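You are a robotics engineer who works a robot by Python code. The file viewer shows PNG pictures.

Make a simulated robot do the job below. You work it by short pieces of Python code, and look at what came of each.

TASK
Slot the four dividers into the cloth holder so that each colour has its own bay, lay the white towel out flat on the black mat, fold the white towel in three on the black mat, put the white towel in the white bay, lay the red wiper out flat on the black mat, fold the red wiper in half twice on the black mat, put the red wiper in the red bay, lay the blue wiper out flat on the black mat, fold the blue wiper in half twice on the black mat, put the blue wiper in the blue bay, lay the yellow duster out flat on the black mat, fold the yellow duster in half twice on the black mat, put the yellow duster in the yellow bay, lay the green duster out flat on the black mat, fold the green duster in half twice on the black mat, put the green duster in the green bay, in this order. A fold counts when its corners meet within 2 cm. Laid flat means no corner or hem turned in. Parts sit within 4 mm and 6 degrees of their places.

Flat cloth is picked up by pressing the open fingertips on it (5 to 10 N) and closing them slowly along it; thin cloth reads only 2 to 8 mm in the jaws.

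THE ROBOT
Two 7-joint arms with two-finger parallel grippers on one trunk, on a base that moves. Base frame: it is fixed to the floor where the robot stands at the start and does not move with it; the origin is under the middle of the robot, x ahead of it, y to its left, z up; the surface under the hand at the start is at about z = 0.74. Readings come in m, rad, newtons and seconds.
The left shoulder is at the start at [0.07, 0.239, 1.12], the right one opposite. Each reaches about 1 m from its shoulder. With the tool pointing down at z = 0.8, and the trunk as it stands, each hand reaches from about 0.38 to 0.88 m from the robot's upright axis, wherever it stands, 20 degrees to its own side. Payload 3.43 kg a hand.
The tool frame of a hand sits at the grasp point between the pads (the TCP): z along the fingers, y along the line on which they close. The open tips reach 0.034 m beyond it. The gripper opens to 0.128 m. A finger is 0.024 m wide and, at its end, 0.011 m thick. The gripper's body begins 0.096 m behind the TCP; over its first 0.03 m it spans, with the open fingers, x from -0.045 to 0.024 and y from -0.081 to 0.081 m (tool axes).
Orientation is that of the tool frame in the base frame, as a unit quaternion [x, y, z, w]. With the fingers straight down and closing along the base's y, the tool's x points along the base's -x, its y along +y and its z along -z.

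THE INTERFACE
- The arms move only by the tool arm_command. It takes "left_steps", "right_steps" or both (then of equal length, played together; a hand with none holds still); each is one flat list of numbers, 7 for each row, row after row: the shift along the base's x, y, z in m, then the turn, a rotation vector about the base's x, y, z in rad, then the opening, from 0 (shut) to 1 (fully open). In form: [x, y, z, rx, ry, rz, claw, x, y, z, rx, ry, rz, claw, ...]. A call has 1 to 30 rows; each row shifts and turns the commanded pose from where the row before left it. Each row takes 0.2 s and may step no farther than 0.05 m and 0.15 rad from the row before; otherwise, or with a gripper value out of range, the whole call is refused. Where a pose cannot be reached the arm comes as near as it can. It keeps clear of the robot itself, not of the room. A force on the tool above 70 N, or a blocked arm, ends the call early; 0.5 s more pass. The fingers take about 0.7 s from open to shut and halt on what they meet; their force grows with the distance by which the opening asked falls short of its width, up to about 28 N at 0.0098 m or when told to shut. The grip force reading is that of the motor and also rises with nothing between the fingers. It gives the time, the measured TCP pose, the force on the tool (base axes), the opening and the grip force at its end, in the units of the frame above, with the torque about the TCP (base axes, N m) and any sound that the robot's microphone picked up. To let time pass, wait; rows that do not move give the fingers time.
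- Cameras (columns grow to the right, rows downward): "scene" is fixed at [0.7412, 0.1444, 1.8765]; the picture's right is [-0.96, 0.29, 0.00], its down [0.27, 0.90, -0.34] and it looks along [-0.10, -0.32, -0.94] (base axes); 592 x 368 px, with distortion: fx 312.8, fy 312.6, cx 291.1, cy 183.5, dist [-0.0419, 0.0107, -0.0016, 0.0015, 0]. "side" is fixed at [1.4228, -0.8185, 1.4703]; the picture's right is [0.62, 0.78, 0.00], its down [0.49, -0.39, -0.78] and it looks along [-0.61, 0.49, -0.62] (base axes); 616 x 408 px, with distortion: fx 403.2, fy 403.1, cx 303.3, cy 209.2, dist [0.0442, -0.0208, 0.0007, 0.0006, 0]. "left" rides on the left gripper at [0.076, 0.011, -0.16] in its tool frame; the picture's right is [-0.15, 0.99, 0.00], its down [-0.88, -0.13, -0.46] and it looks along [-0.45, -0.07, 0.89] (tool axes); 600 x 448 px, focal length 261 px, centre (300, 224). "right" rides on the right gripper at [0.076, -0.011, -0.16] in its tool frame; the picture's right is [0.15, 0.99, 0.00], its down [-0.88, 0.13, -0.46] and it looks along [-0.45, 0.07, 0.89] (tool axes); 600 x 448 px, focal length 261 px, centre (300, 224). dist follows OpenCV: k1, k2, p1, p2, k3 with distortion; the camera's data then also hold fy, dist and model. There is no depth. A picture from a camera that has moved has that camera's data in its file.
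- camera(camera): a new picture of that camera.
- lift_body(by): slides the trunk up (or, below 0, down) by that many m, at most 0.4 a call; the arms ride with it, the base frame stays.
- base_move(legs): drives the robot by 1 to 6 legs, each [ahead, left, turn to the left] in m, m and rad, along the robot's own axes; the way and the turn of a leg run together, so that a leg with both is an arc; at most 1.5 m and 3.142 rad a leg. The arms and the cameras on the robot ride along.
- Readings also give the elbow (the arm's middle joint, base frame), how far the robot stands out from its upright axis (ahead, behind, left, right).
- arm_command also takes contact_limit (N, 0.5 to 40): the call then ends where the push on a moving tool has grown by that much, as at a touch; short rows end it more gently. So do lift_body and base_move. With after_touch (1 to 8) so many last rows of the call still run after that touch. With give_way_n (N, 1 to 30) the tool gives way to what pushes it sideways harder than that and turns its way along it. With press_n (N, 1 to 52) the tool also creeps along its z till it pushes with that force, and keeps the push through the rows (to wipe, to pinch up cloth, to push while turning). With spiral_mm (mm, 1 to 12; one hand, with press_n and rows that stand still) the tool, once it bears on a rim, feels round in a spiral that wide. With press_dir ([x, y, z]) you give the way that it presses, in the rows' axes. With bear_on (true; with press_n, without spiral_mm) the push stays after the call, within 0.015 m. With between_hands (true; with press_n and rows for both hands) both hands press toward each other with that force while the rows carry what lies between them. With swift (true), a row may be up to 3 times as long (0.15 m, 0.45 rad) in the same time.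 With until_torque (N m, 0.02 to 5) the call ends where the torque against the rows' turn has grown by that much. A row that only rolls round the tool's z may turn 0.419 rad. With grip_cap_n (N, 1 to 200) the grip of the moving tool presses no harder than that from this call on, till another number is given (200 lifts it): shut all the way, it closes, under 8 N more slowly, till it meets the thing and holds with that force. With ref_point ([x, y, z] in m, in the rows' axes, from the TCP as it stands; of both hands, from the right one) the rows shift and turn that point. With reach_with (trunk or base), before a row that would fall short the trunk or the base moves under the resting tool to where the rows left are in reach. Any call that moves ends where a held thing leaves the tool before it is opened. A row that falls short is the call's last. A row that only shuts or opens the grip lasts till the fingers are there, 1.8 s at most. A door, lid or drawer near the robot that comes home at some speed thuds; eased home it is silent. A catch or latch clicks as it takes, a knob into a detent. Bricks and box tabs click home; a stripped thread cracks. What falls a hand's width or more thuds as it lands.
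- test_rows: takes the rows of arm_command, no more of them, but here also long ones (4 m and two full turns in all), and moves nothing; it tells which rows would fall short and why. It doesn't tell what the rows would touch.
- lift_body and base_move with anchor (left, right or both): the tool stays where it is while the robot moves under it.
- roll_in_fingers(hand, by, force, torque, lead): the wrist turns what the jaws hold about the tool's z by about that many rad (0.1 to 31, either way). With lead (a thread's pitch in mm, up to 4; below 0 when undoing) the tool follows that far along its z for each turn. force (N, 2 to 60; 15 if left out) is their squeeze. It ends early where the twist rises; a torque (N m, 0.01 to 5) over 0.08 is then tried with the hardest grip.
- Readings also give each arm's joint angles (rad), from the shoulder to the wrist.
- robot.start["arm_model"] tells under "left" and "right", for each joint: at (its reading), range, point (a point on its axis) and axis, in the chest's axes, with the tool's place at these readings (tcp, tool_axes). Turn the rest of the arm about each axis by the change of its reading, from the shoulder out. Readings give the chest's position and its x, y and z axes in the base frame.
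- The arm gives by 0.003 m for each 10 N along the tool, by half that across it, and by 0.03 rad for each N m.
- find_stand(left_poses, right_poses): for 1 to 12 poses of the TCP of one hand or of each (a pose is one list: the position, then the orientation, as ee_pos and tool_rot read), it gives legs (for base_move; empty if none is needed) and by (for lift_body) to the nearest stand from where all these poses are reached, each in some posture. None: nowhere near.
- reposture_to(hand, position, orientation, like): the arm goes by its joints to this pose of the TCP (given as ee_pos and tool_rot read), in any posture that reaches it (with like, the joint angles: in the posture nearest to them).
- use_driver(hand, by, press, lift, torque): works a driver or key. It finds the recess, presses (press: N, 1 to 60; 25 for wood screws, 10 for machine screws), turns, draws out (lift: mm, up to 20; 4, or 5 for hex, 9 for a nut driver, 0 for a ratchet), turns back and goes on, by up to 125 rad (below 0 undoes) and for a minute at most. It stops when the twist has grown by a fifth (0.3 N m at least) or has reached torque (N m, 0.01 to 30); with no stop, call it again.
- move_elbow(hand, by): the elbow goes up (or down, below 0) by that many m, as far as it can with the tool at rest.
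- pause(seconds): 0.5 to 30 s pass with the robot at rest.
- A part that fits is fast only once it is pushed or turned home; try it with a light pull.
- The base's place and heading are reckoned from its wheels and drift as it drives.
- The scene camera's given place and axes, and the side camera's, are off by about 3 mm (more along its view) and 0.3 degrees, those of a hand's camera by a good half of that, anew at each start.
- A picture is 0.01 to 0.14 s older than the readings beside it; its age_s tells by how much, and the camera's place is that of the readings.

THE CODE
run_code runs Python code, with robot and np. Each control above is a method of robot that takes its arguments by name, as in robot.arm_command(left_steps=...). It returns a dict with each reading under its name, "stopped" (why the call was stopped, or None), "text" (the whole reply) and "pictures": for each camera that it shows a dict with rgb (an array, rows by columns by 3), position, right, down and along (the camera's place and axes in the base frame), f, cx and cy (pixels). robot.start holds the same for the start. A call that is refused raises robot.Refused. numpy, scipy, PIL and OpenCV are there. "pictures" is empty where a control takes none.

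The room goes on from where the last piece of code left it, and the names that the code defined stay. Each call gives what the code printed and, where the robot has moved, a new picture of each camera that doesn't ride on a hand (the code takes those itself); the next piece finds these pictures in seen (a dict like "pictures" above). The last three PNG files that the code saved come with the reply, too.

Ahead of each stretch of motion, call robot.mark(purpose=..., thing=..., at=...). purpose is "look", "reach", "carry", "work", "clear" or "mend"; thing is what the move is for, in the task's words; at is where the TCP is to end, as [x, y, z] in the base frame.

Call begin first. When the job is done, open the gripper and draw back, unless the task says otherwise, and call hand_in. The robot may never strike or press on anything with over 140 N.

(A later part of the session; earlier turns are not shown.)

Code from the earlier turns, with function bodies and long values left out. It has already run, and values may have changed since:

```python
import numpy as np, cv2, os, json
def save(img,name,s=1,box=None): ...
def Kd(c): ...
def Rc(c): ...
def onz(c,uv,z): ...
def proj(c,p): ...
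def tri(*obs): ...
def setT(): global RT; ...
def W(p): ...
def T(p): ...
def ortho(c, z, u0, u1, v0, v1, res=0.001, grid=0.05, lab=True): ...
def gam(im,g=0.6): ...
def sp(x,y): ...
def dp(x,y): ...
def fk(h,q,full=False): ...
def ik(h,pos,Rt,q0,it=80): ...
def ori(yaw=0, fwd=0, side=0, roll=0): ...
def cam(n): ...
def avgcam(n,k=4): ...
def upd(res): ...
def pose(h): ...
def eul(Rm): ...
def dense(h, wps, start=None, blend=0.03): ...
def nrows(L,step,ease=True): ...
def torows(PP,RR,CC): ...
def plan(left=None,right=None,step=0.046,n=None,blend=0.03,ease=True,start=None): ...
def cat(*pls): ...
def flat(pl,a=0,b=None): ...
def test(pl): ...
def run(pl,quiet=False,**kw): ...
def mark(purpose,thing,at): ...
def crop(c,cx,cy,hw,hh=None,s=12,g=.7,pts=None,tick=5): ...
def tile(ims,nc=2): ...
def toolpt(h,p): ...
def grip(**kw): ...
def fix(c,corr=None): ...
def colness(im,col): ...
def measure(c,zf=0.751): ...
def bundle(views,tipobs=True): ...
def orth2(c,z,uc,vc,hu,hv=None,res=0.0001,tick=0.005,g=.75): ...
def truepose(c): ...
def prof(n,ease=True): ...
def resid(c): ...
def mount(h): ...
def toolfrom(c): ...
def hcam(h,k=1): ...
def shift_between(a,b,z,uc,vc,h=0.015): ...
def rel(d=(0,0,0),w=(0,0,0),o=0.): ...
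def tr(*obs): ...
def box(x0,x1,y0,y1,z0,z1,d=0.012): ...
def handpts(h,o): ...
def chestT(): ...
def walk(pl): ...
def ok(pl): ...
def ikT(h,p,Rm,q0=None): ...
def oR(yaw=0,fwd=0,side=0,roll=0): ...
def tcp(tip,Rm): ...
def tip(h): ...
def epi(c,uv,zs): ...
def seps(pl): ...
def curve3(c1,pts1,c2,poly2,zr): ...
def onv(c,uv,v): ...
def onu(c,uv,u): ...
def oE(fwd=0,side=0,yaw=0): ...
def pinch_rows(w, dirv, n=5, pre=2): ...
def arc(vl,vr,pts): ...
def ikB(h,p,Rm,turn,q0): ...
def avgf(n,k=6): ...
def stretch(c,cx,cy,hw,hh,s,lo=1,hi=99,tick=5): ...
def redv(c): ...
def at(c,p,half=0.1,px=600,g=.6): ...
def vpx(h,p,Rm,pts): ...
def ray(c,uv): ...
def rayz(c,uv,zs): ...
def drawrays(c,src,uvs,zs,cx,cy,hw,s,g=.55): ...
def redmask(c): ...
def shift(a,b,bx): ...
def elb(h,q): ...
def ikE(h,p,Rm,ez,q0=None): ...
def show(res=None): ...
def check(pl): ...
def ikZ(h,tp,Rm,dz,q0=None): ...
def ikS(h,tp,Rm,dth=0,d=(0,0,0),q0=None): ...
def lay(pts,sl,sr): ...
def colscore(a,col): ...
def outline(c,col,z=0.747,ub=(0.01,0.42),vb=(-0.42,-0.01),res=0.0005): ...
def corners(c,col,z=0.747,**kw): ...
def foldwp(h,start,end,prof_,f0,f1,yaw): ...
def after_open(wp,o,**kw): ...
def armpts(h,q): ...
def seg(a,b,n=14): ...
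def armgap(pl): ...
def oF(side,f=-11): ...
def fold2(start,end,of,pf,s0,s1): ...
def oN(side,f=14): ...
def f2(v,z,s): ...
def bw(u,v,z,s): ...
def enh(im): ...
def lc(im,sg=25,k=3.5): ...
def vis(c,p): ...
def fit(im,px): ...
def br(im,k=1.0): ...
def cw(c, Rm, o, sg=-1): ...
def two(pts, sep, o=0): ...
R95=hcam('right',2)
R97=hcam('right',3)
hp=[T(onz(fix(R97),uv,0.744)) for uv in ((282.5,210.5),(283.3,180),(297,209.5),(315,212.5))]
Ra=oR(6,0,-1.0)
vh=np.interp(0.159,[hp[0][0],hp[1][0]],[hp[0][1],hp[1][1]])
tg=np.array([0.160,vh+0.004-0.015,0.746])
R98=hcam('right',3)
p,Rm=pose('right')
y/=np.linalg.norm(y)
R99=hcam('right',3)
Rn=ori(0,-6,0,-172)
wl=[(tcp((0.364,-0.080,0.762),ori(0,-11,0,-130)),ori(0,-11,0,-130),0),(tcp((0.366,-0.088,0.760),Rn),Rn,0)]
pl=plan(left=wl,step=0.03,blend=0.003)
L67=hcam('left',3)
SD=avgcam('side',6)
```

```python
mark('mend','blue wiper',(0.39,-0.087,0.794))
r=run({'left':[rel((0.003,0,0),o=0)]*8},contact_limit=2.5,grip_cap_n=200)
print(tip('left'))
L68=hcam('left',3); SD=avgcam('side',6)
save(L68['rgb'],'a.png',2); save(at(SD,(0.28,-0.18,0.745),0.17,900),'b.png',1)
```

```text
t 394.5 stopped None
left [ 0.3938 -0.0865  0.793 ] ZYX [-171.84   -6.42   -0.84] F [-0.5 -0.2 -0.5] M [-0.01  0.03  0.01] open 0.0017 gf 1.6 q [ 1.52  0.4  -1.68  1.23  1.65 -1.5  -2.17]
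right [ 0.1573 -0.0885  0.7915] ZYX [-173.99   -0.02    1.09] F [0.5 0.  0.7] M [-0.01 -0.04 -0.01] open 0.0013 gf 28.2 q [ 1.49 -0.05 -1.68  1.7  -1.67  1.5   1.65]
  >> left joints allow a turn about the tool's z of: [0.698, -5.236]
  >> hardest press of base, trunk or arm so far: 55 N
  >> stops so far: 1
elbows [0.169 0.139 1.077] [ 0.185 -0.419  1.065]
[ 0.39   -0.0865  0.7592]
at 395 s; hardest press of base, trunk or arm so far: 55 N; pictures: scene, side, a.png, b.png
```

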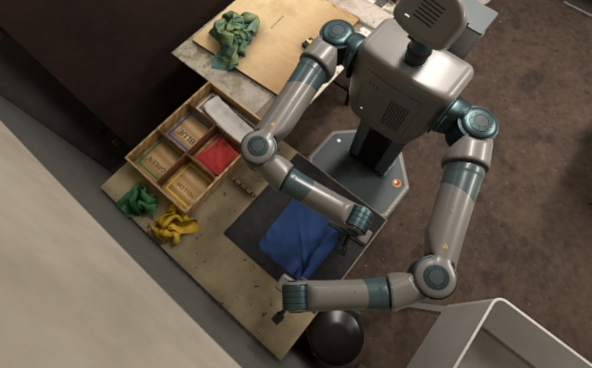

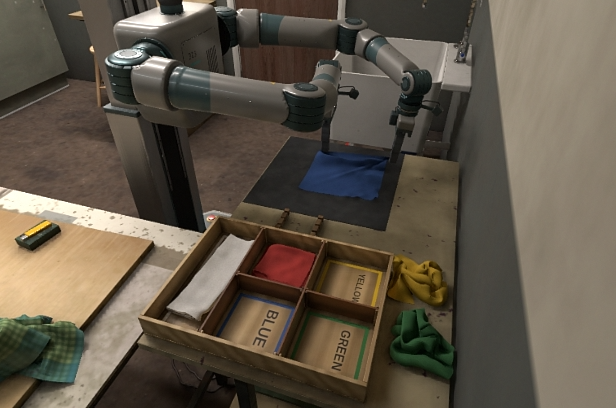

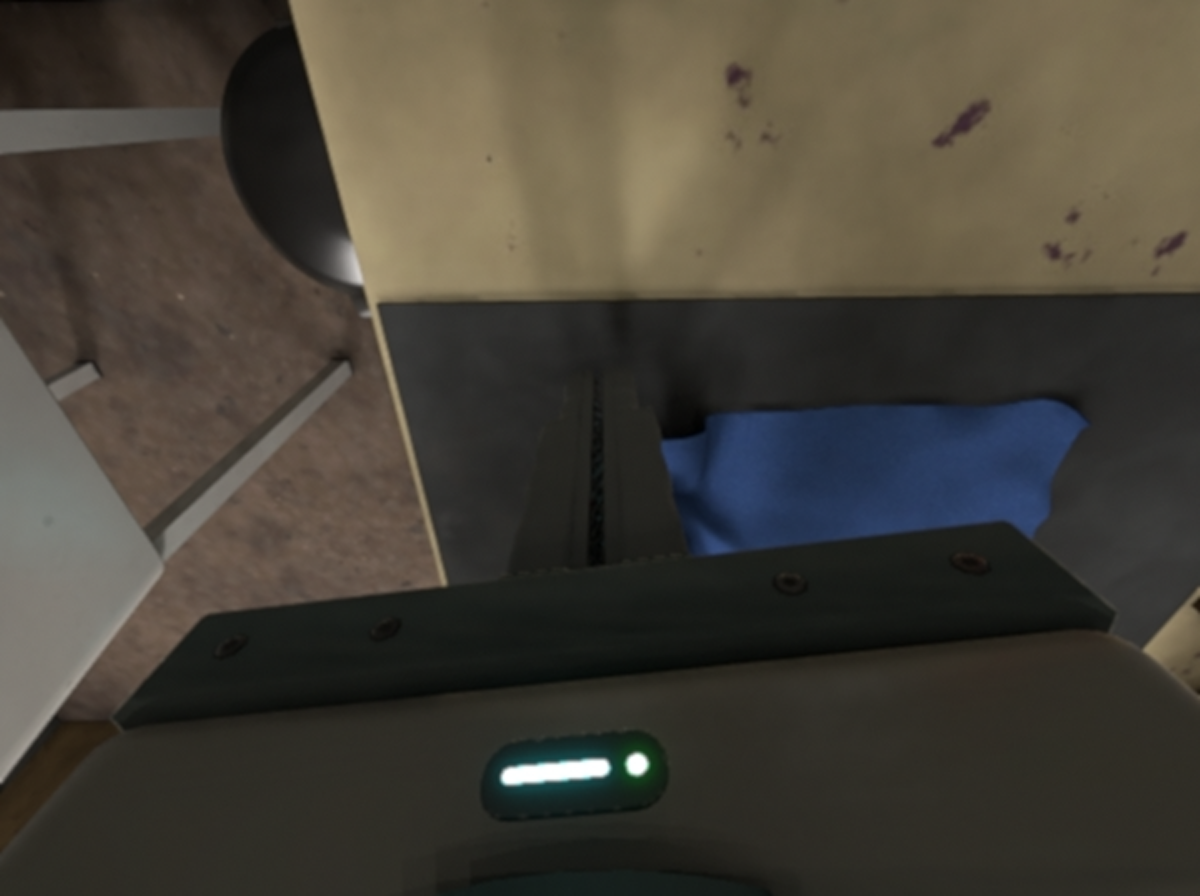

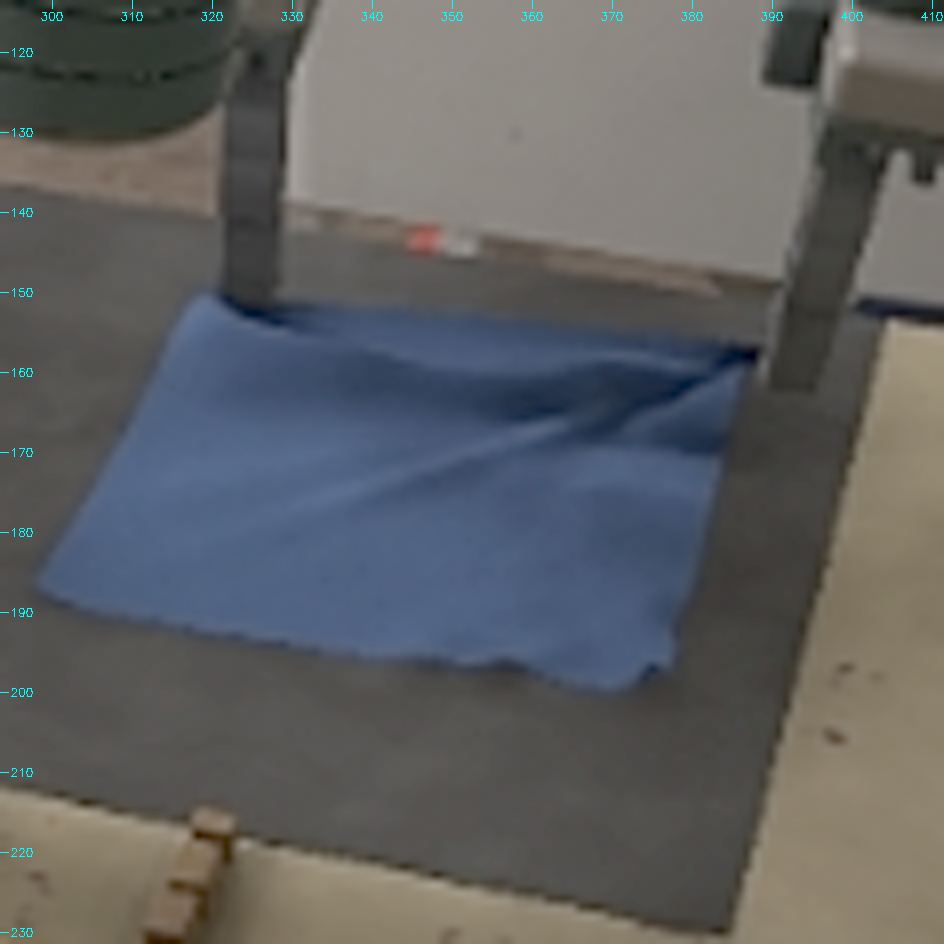

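```python
S=avgcam('scene',12); SD=avgcam('side',12); R100=hcam('right',2)
save(np.hstack([crop(SD,380,162,20,s=22),crop(S,300,272,20,s=22)]),'b.png',1)
save(R100['rgb'],'a.png',2)
show(upd(robot.pause(seconds=0.5))) if False else None
```

```text
at 395 s; hardest press of base, trunk or arm so far: 55 N; pictures: b.png, a.png
```

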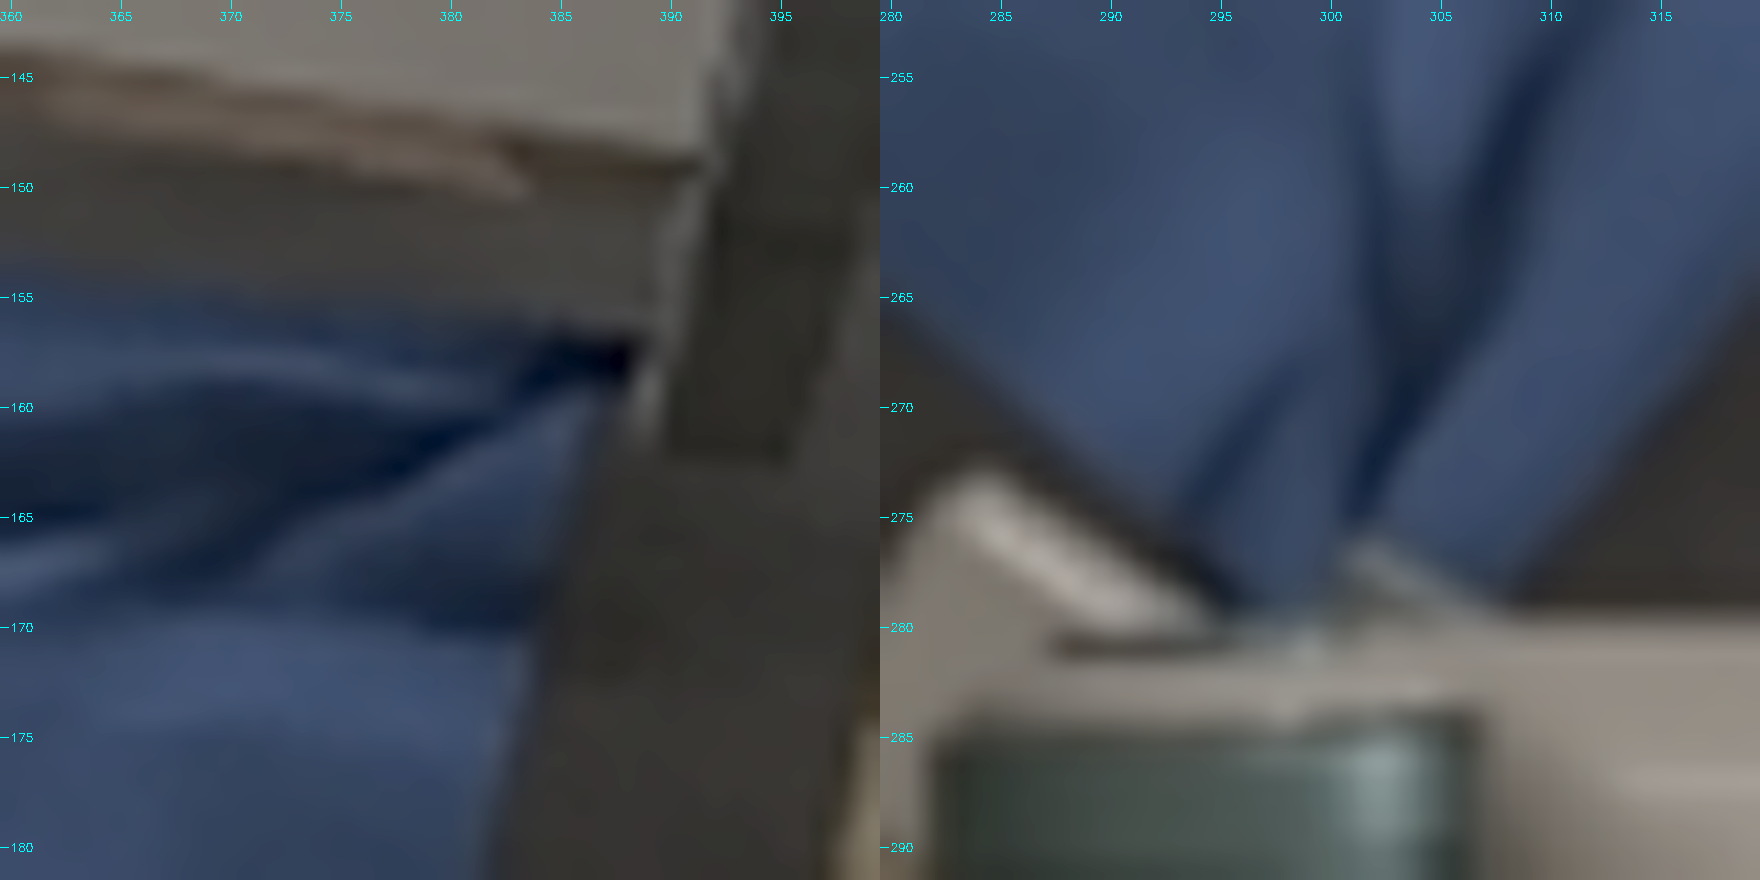

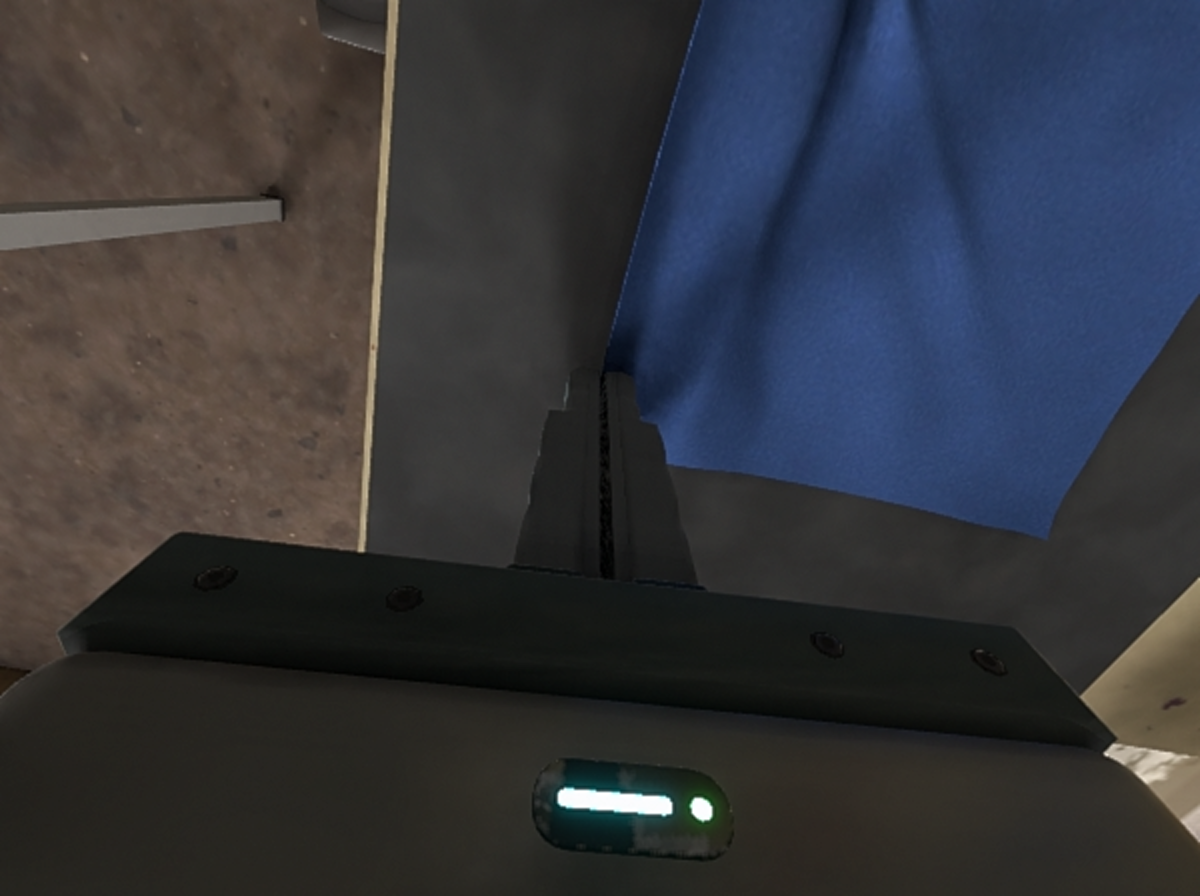

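```python
r=run({'left':[rel((0.0025,0,0),o=0)]*4+[rel(o=0)]*3},contact_limit=2.5)
print(tip('left'))
L69=hcam('left',3); SD=avgcam('side',8); S=avgcam('scene',8)
save(np.hstack([crop(SD,380,162,20,s=22),crop(S,300,272,20,s=22)]),'b.png',1); save(crop(L69,335,225,60,s=8),'a.png',1)
```

```text
t 396.3 stopped None
left [ 0.4039 -0.0867  0.7927] ZYX [-171.79   -6.39   -0.96] F [-1.5  0.   0.4] M [-0.01  0.02 -0.01] open 0.0017 gf 1.5 q [ 1.52  0.38 -1.69  1.18  1.66 -1.5  -2.2 ]
right [ 0.1576 -0.0885  0.7916] ZYX [-173.99    0.08    1.13] F [ 2.6  0.2 -0.3] M [ 0.   -0.11  0.01] open 0.0013 gf 28.3 q [ 1.49 -0.05 -1.68  1.7  -1.67  1.5   1.65]
  >> left joints allow a turn about the tool's z of: [0.698, -5.236]
  >> hardest press of base, trunk or arm so far: 55 N
  >> stops so far: 1
elbows [0.17  0.131 1.077] [ 0.185 -0.419  1.065]
[ 0.4    -0.0867  0.7589]
at 396 s; hardest press of base, trunk or arm so far: 55 N; pictures: scene, side, b.png, a.png
```

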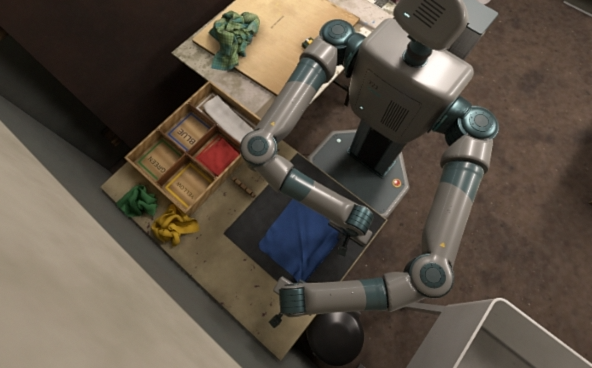

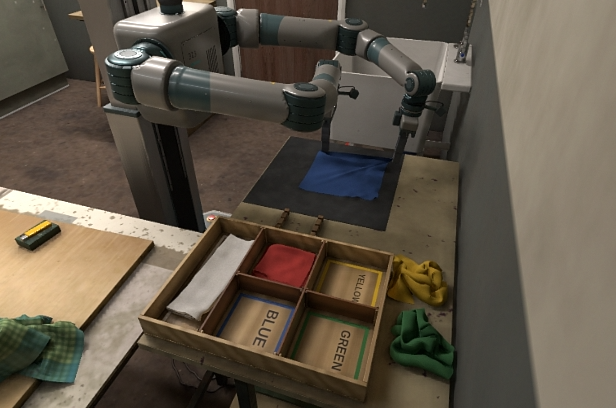

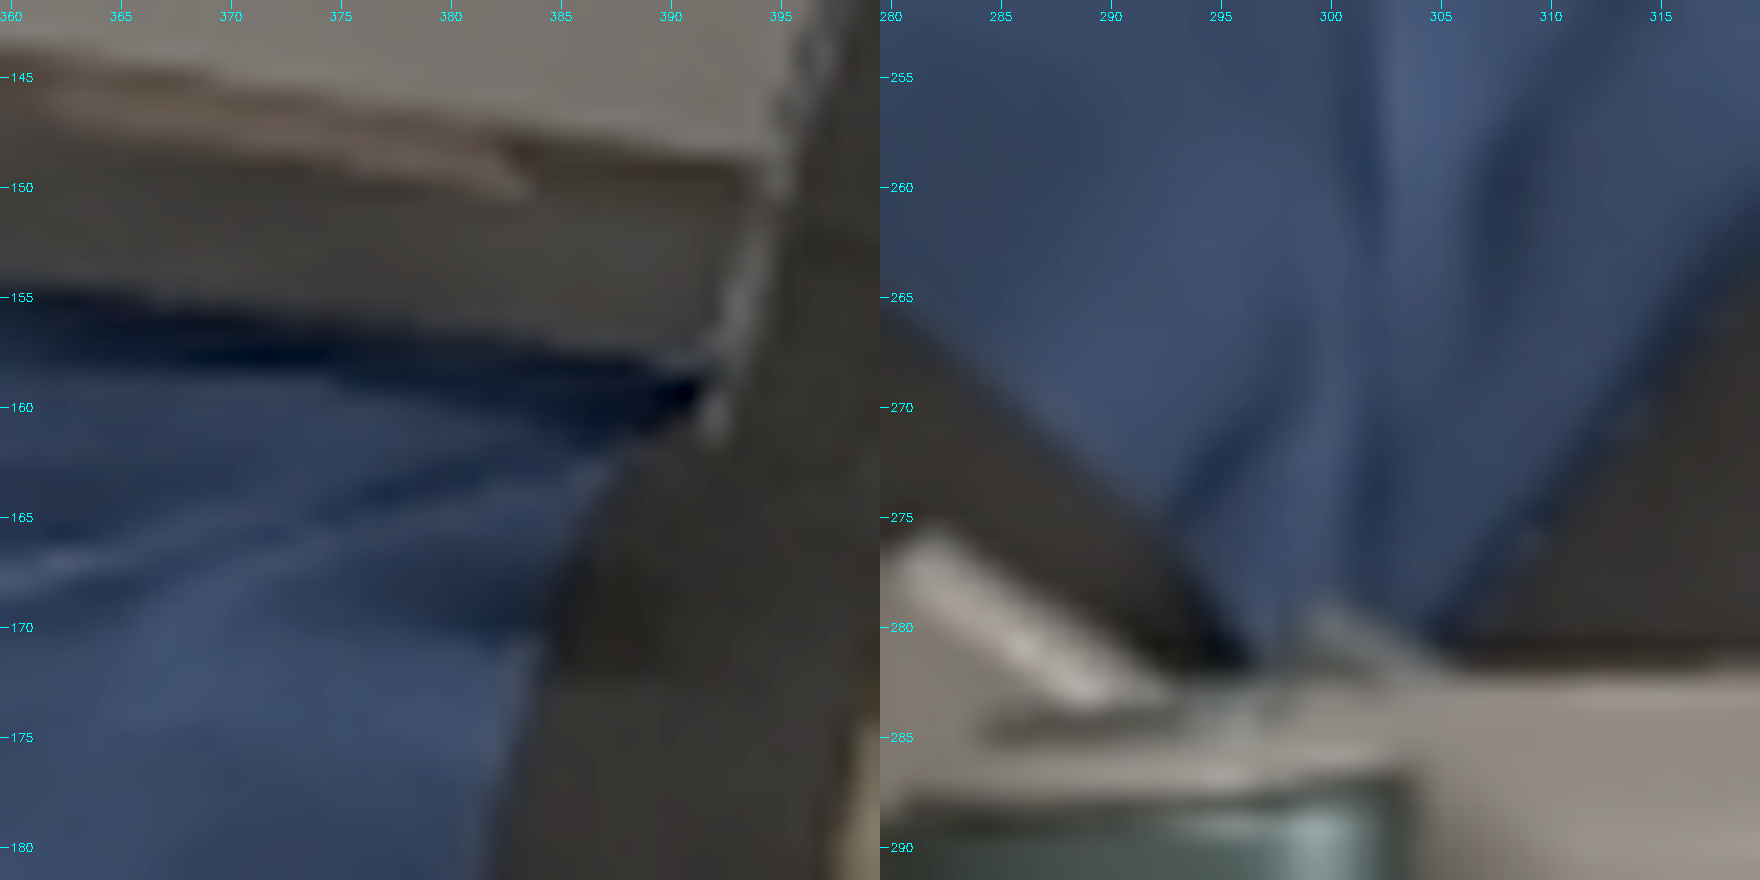

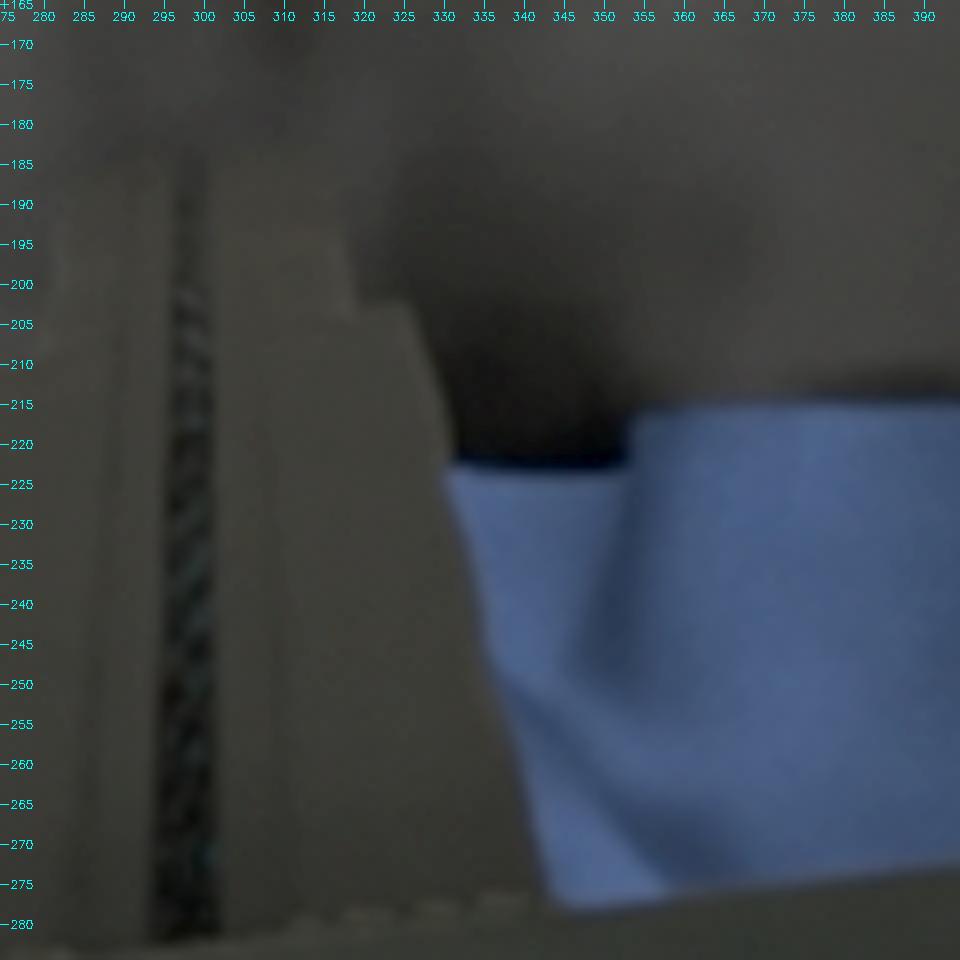

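```python
Rn=ori(0,-6,0,-172)
pl=plan(left=[(tcp((0.389,-0.080,0.756),Rn),Rn,0),(tcp((0.385,-0.076,0.748),Rn),Rn,0)],n=4,blend=0.003)
mark('mend','blue wiper',(0.389,-0.076,0.782))
run(pl,quiet=True)
R2_=ori(0,-2,0,-150)
pl=after_open({'left':[(tcp((0.390,-0.073,0.765),Rn),Rn,0.024),(tcp((0.385,-0.068,0.80),R2_),R2_,0.034)]},0.018,step=0.035,blend=0.006)
mark('clear','blue wiper',(0.386,-0.068,0.834))
run(pl)
L70=hcam('left',4); SD=avgcam('side',8)
save(L70['rgb'],'a.png',2); save(at(SD,(0.28,-0.18,0.745),0.17,900),'b.png',1); save(crop(L70,310,205,50,s=10),'c.png',1)
```

```text
t 400.0 stopped None
left [ 0.3863 -0.0677  0.8347] ZYX [-150.2    -1.84   -0.73] F [0.1 0.8 0.6] M [ 0.02 -0.    0.03] open 0.0339 gf 0.1 q [ 1.59  0.48 -1.68  1.38  1.63 -1.49 -1.72]
right [ 0.1573 -0.0885  0.7915] ZYX [-173.99   -0.02    1.09] F [ 0.4 -0.4  0.2] M [-0.04  0.03 -0.03] open 0.0013 gf 27.9 q [ 1.49 -0.05 -1.68  1.7  -1.67  1.5   1.65]
  >> left joints allow a turn about the tool's z of: [1.222, -4.712]
  >> hardest press of base, trunk or arm so far: 55 N
  >> stops so far: 1
elbows [0.156 0.172 1.104] [ 0.183 -0.42   1.064]
at 400 s; hardest press of base, trunk or arm so far: 55 N; pictures: scene, side, a.png, b.png, c.png
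```

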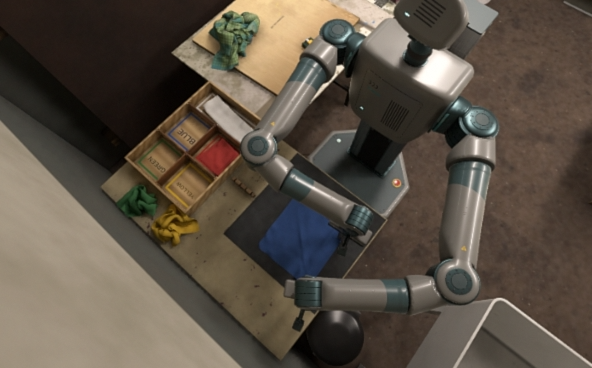

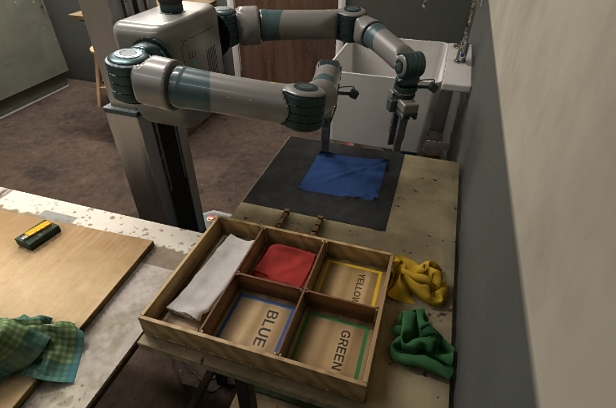

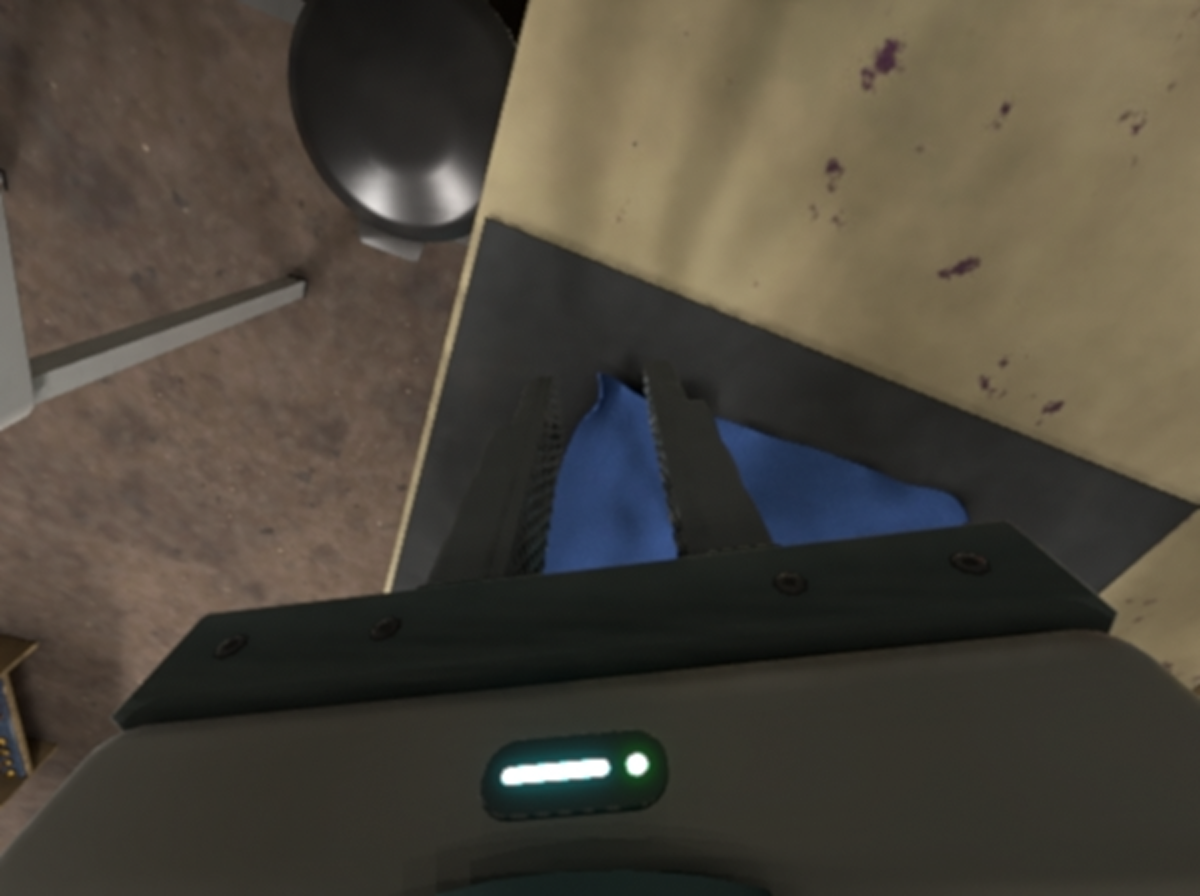

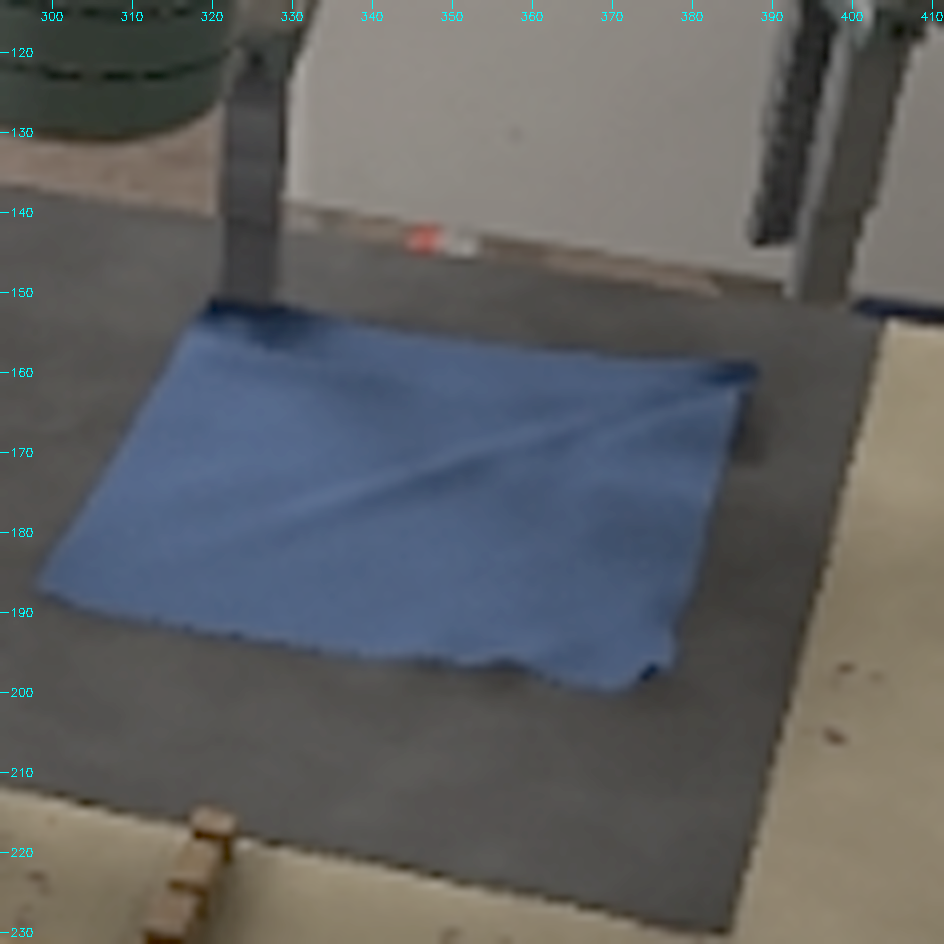

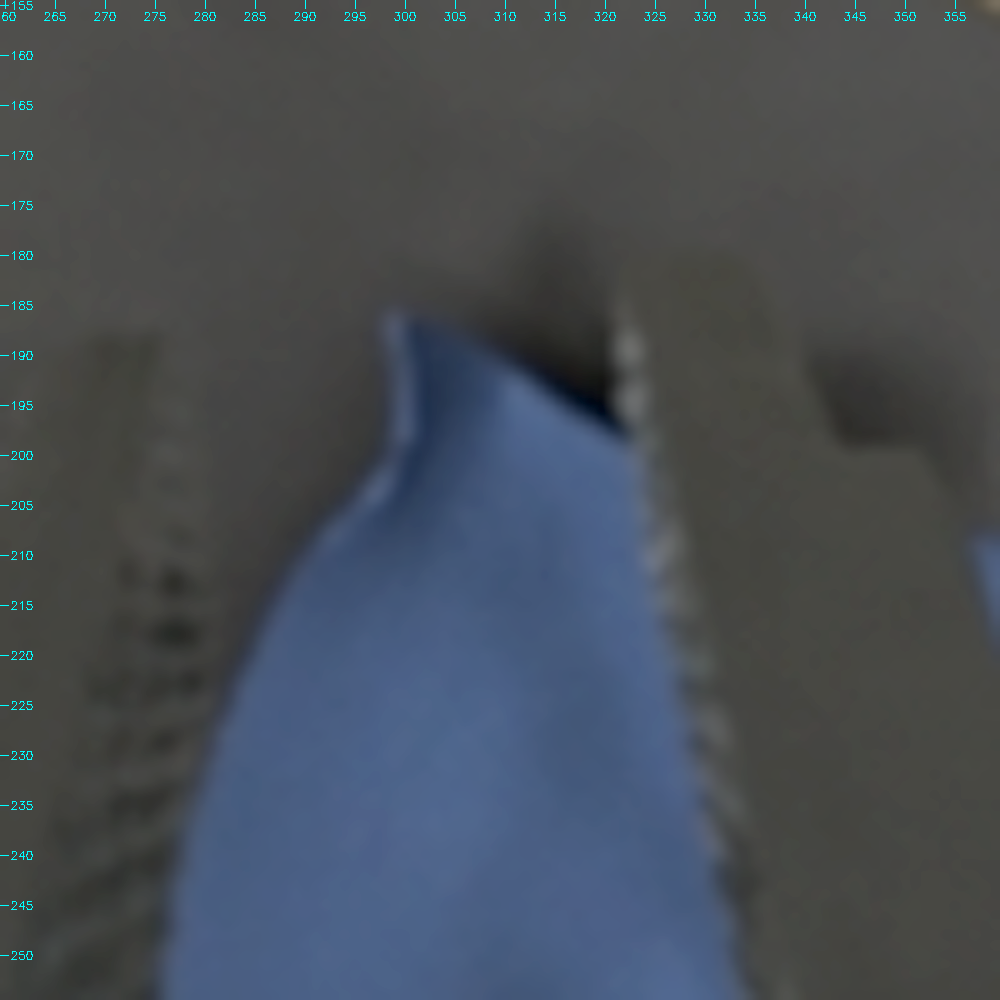

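```python
S=avgcam('scene',10); SD=avgcam('side',10)
print('C',tr((L70,(299,186)),(SD,(388.2,159.3))))
for z in (0.744,0.75,0.756): print(z,[T(onz(fix(L70),uv,z)) for uv in ((299,186),(299,201),(290,210),(277,240),(321,198))])
print(corners(S,'blue',0.745)); print(corners(SD,'blue',0.745))
o1=ortho(fix(S),0.745,0.10,0.44,-0.38,-0.03,0.0004,None); o2=ortho(fix(SD),0.745,0.10,0.44,-0.38,-0.03,0.0004,None); o3=ortho(fix(L70),0.745,0.10,0.44,-0.38,-0.03,0.0004,None); o4=ortho(fix(L69),0.745,0.10,0.44,-0.38,-0.03,0.0004,None)
save(gam(np.vstack([np.hstack([o1,o2]),np.hstack([o3,o4])]),0.7),'c.png',1)
save(np.hstack([crop(L68,520,220,35,s=12),crop(R95,490,175,35,s=12)]),'a.png',1)
```

```text
C (array([ 0.3755, -0.0699,  0.7518]), [2.47, 0.71])
0.744 [array([ 0.3752, -0.0711,  0.744 ]), array([ 0.36 , -0.077,  0.744]), array([ 0.347, -0.072,  0.744]), array([ 0.3067, -0.0714,  0.744 ]), array([ 0.3714, -0.0967,  0.744 ])]
0.75 [array([ 0.3773, -0.0703,  0.75  ]), array([ 0.3625, -0.0761,  0.75  ]), array([ 0.3498, -0.0712,  0.75  ]), array([ 0.3105, -0.0706,  0.75  ]), array([ 0.3736, -0.0953,  0.75  ])]
0.756 [array([ 0.3795, -0.0696,  0.756 ]), array([ 0.365 , -0.0752,  0.756 ]), array([ 0.3526, -0.0704,  0.756 ]), array([ 0.3143, -0.0699,  0.756 ]), array([ 0.3759, -0.0939,  0.756 ])]
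{'NL': array([ 0.1525, -0.1065]), 'NR': array([ 0.162, -0.315]), 'FL': array([ 0.3745, -0.1205]), 'FR': array([ 0.373 , -0.3005])}
{'NL': array([ 0.137, -0.088]), 'NR': array([ 0.1345, -0.307 ]), 'FL': array([ 0.3675, -0.0665]), 'FR': array([ 0.3575, -0.3035])}
at 400 s; hardest press of base, trunk or arm so far: 55 N; pictures: c.png, a.png
```

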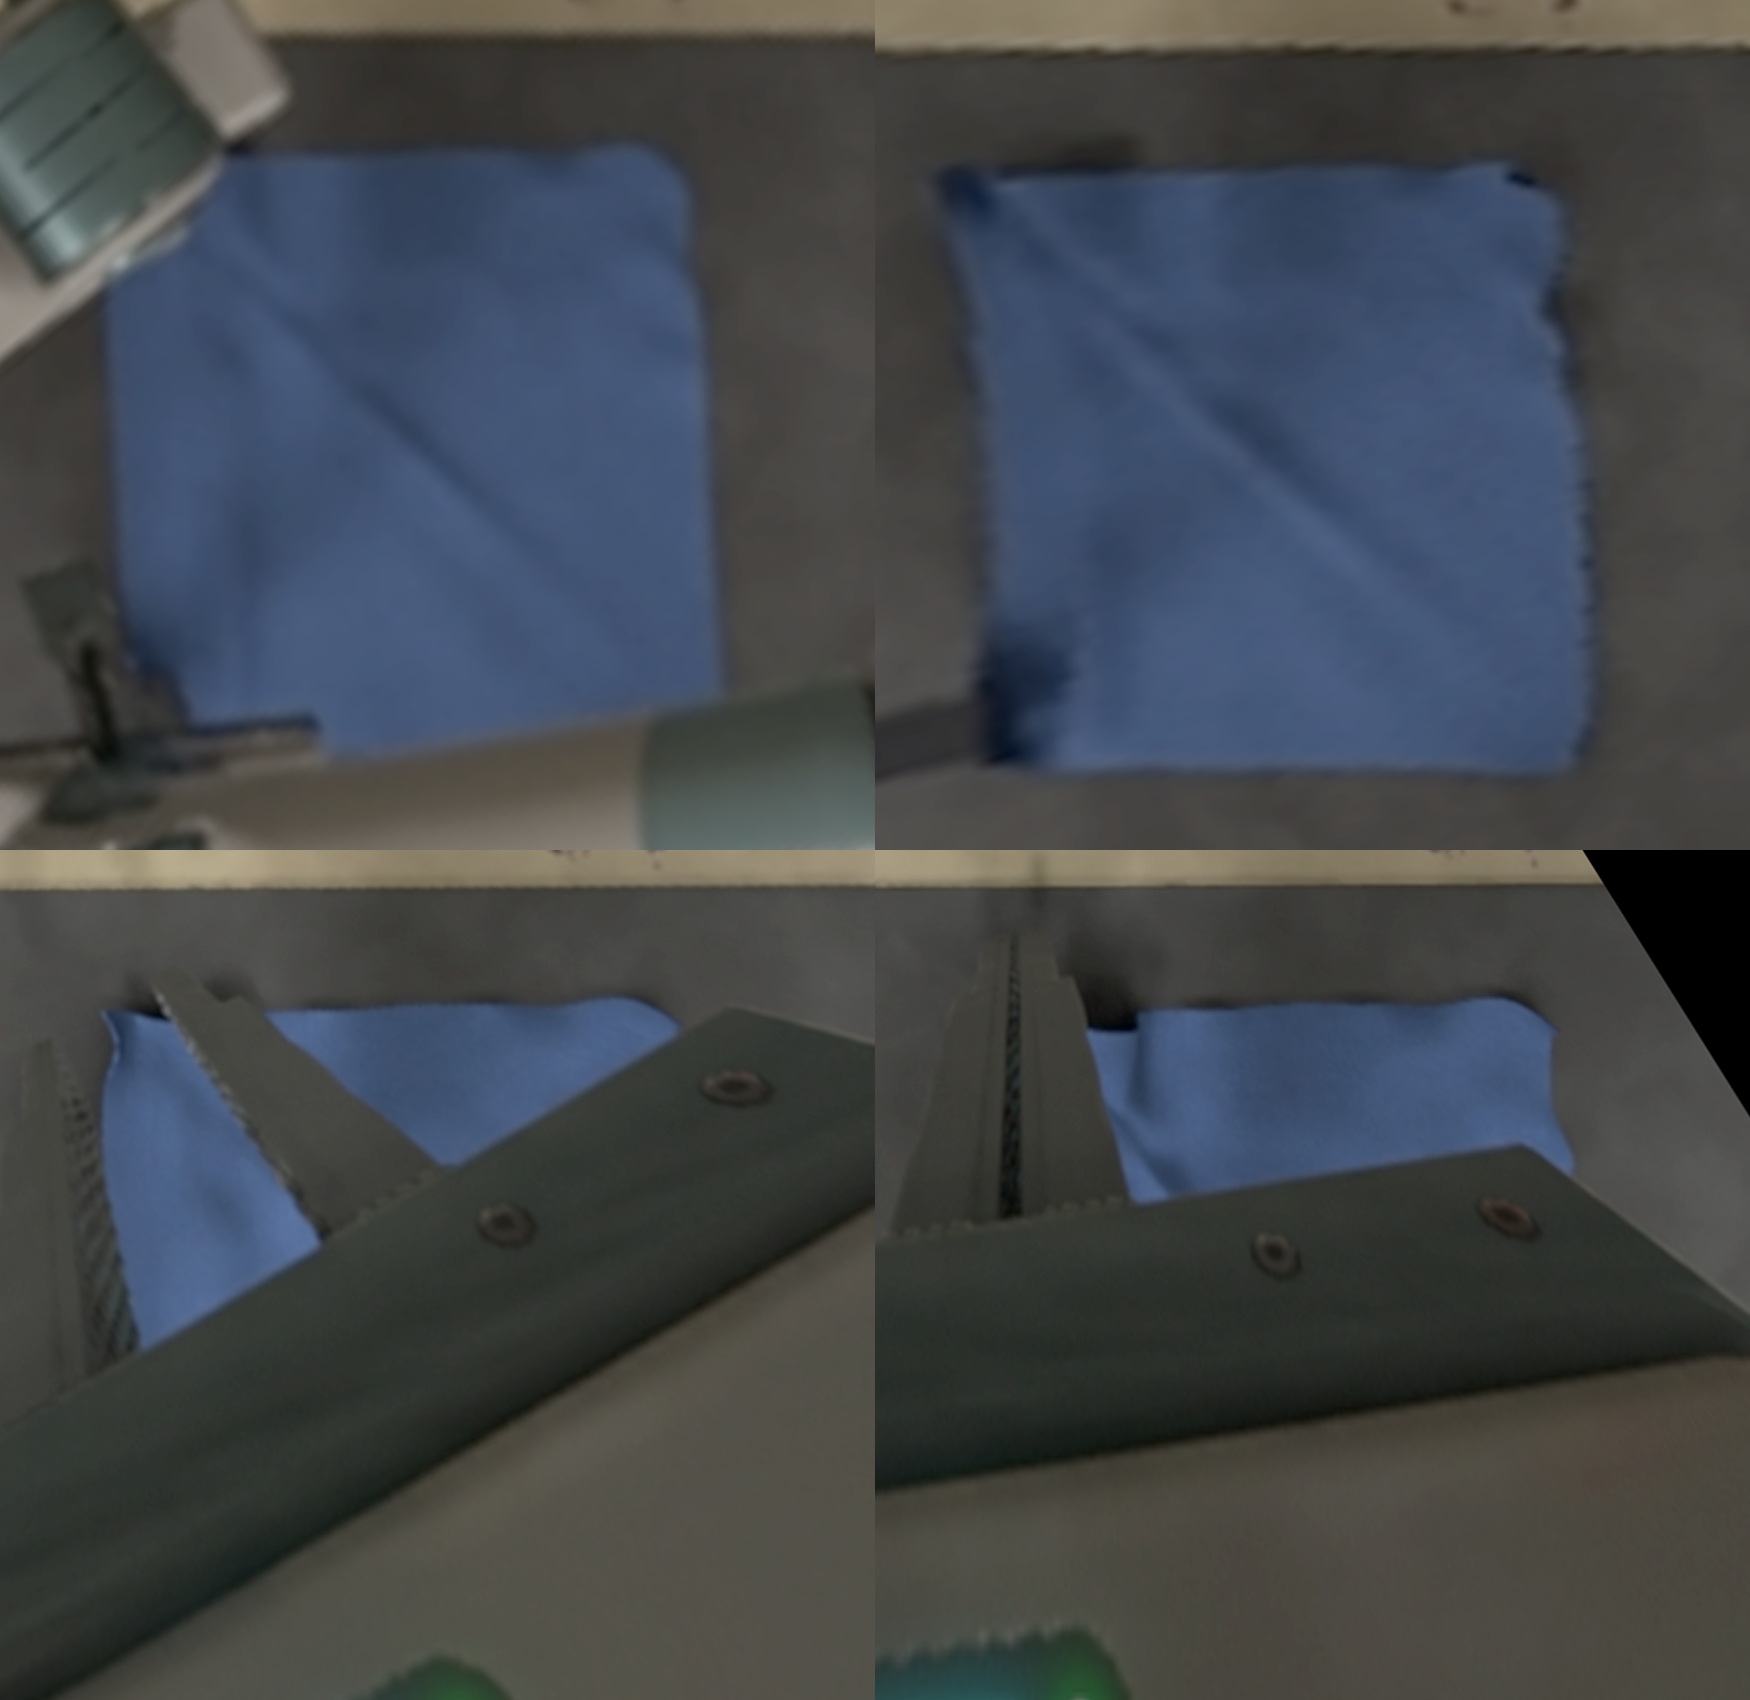

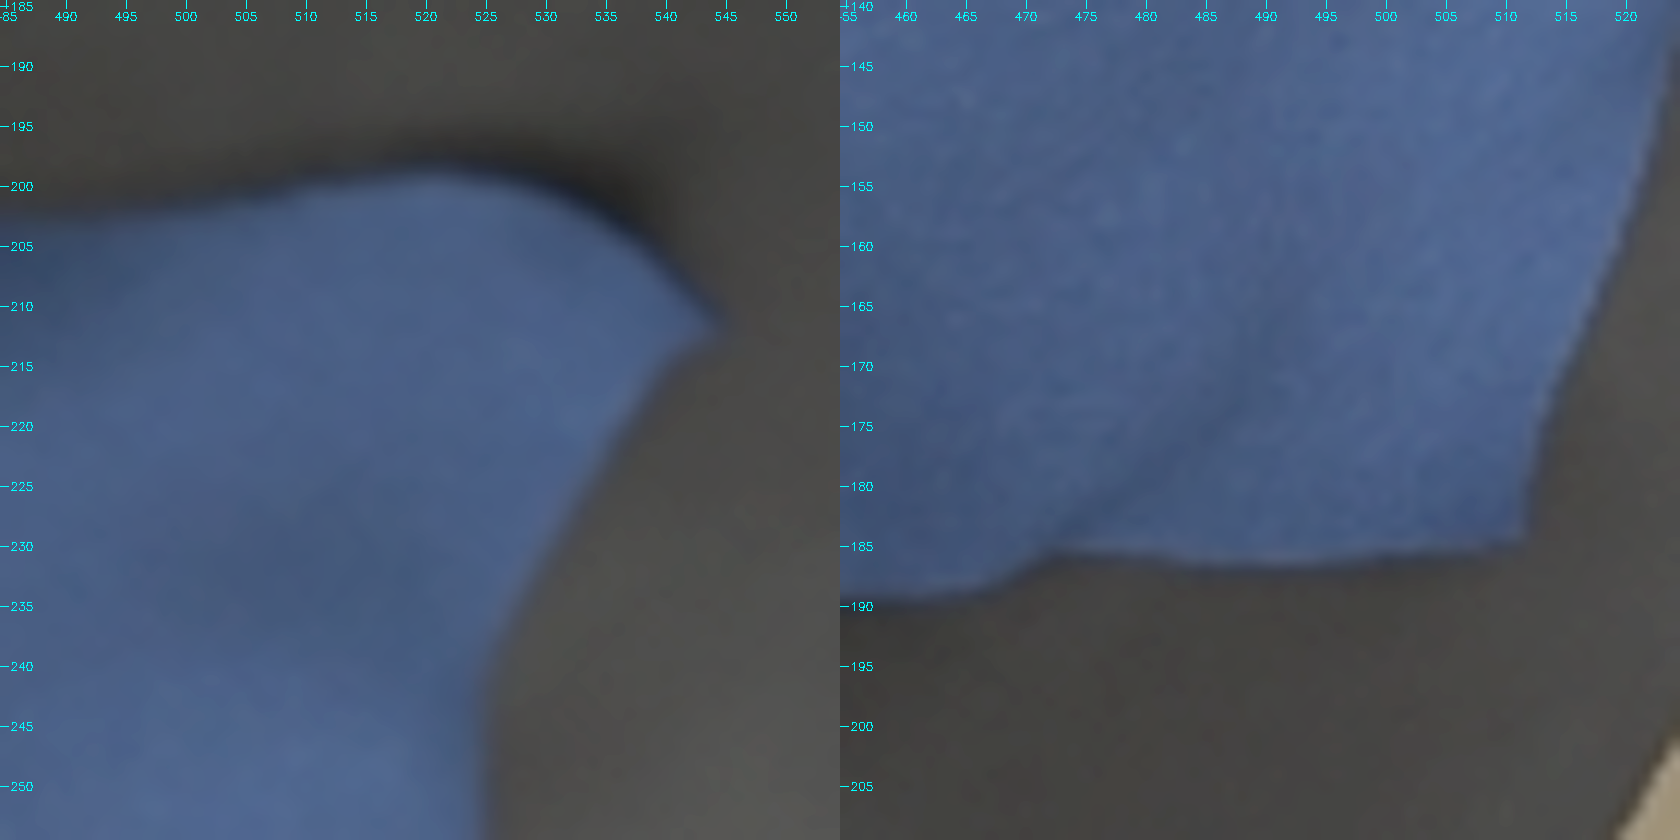

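```python
print('FR',tr((L68,(545,212)),(R95,(511.5,184.5))), tr((L68,(545,212)),(SD,(377.5,196.5))))
save(np.hstack([crop(SD,372,193,14,s=30),crop(SD,382,163,14,s=30)]),'a.png',1)
```

```text
FR (array([ 0.3731, -0.2944,  0.7541]), [0.83, 0.51]) (array([ 0.3753, -0.2926,  0.7547]), [1.85, 0.51])
at 400 s; hardest press of base, trunk or arm so far: 55 N; pictures: a.png
```

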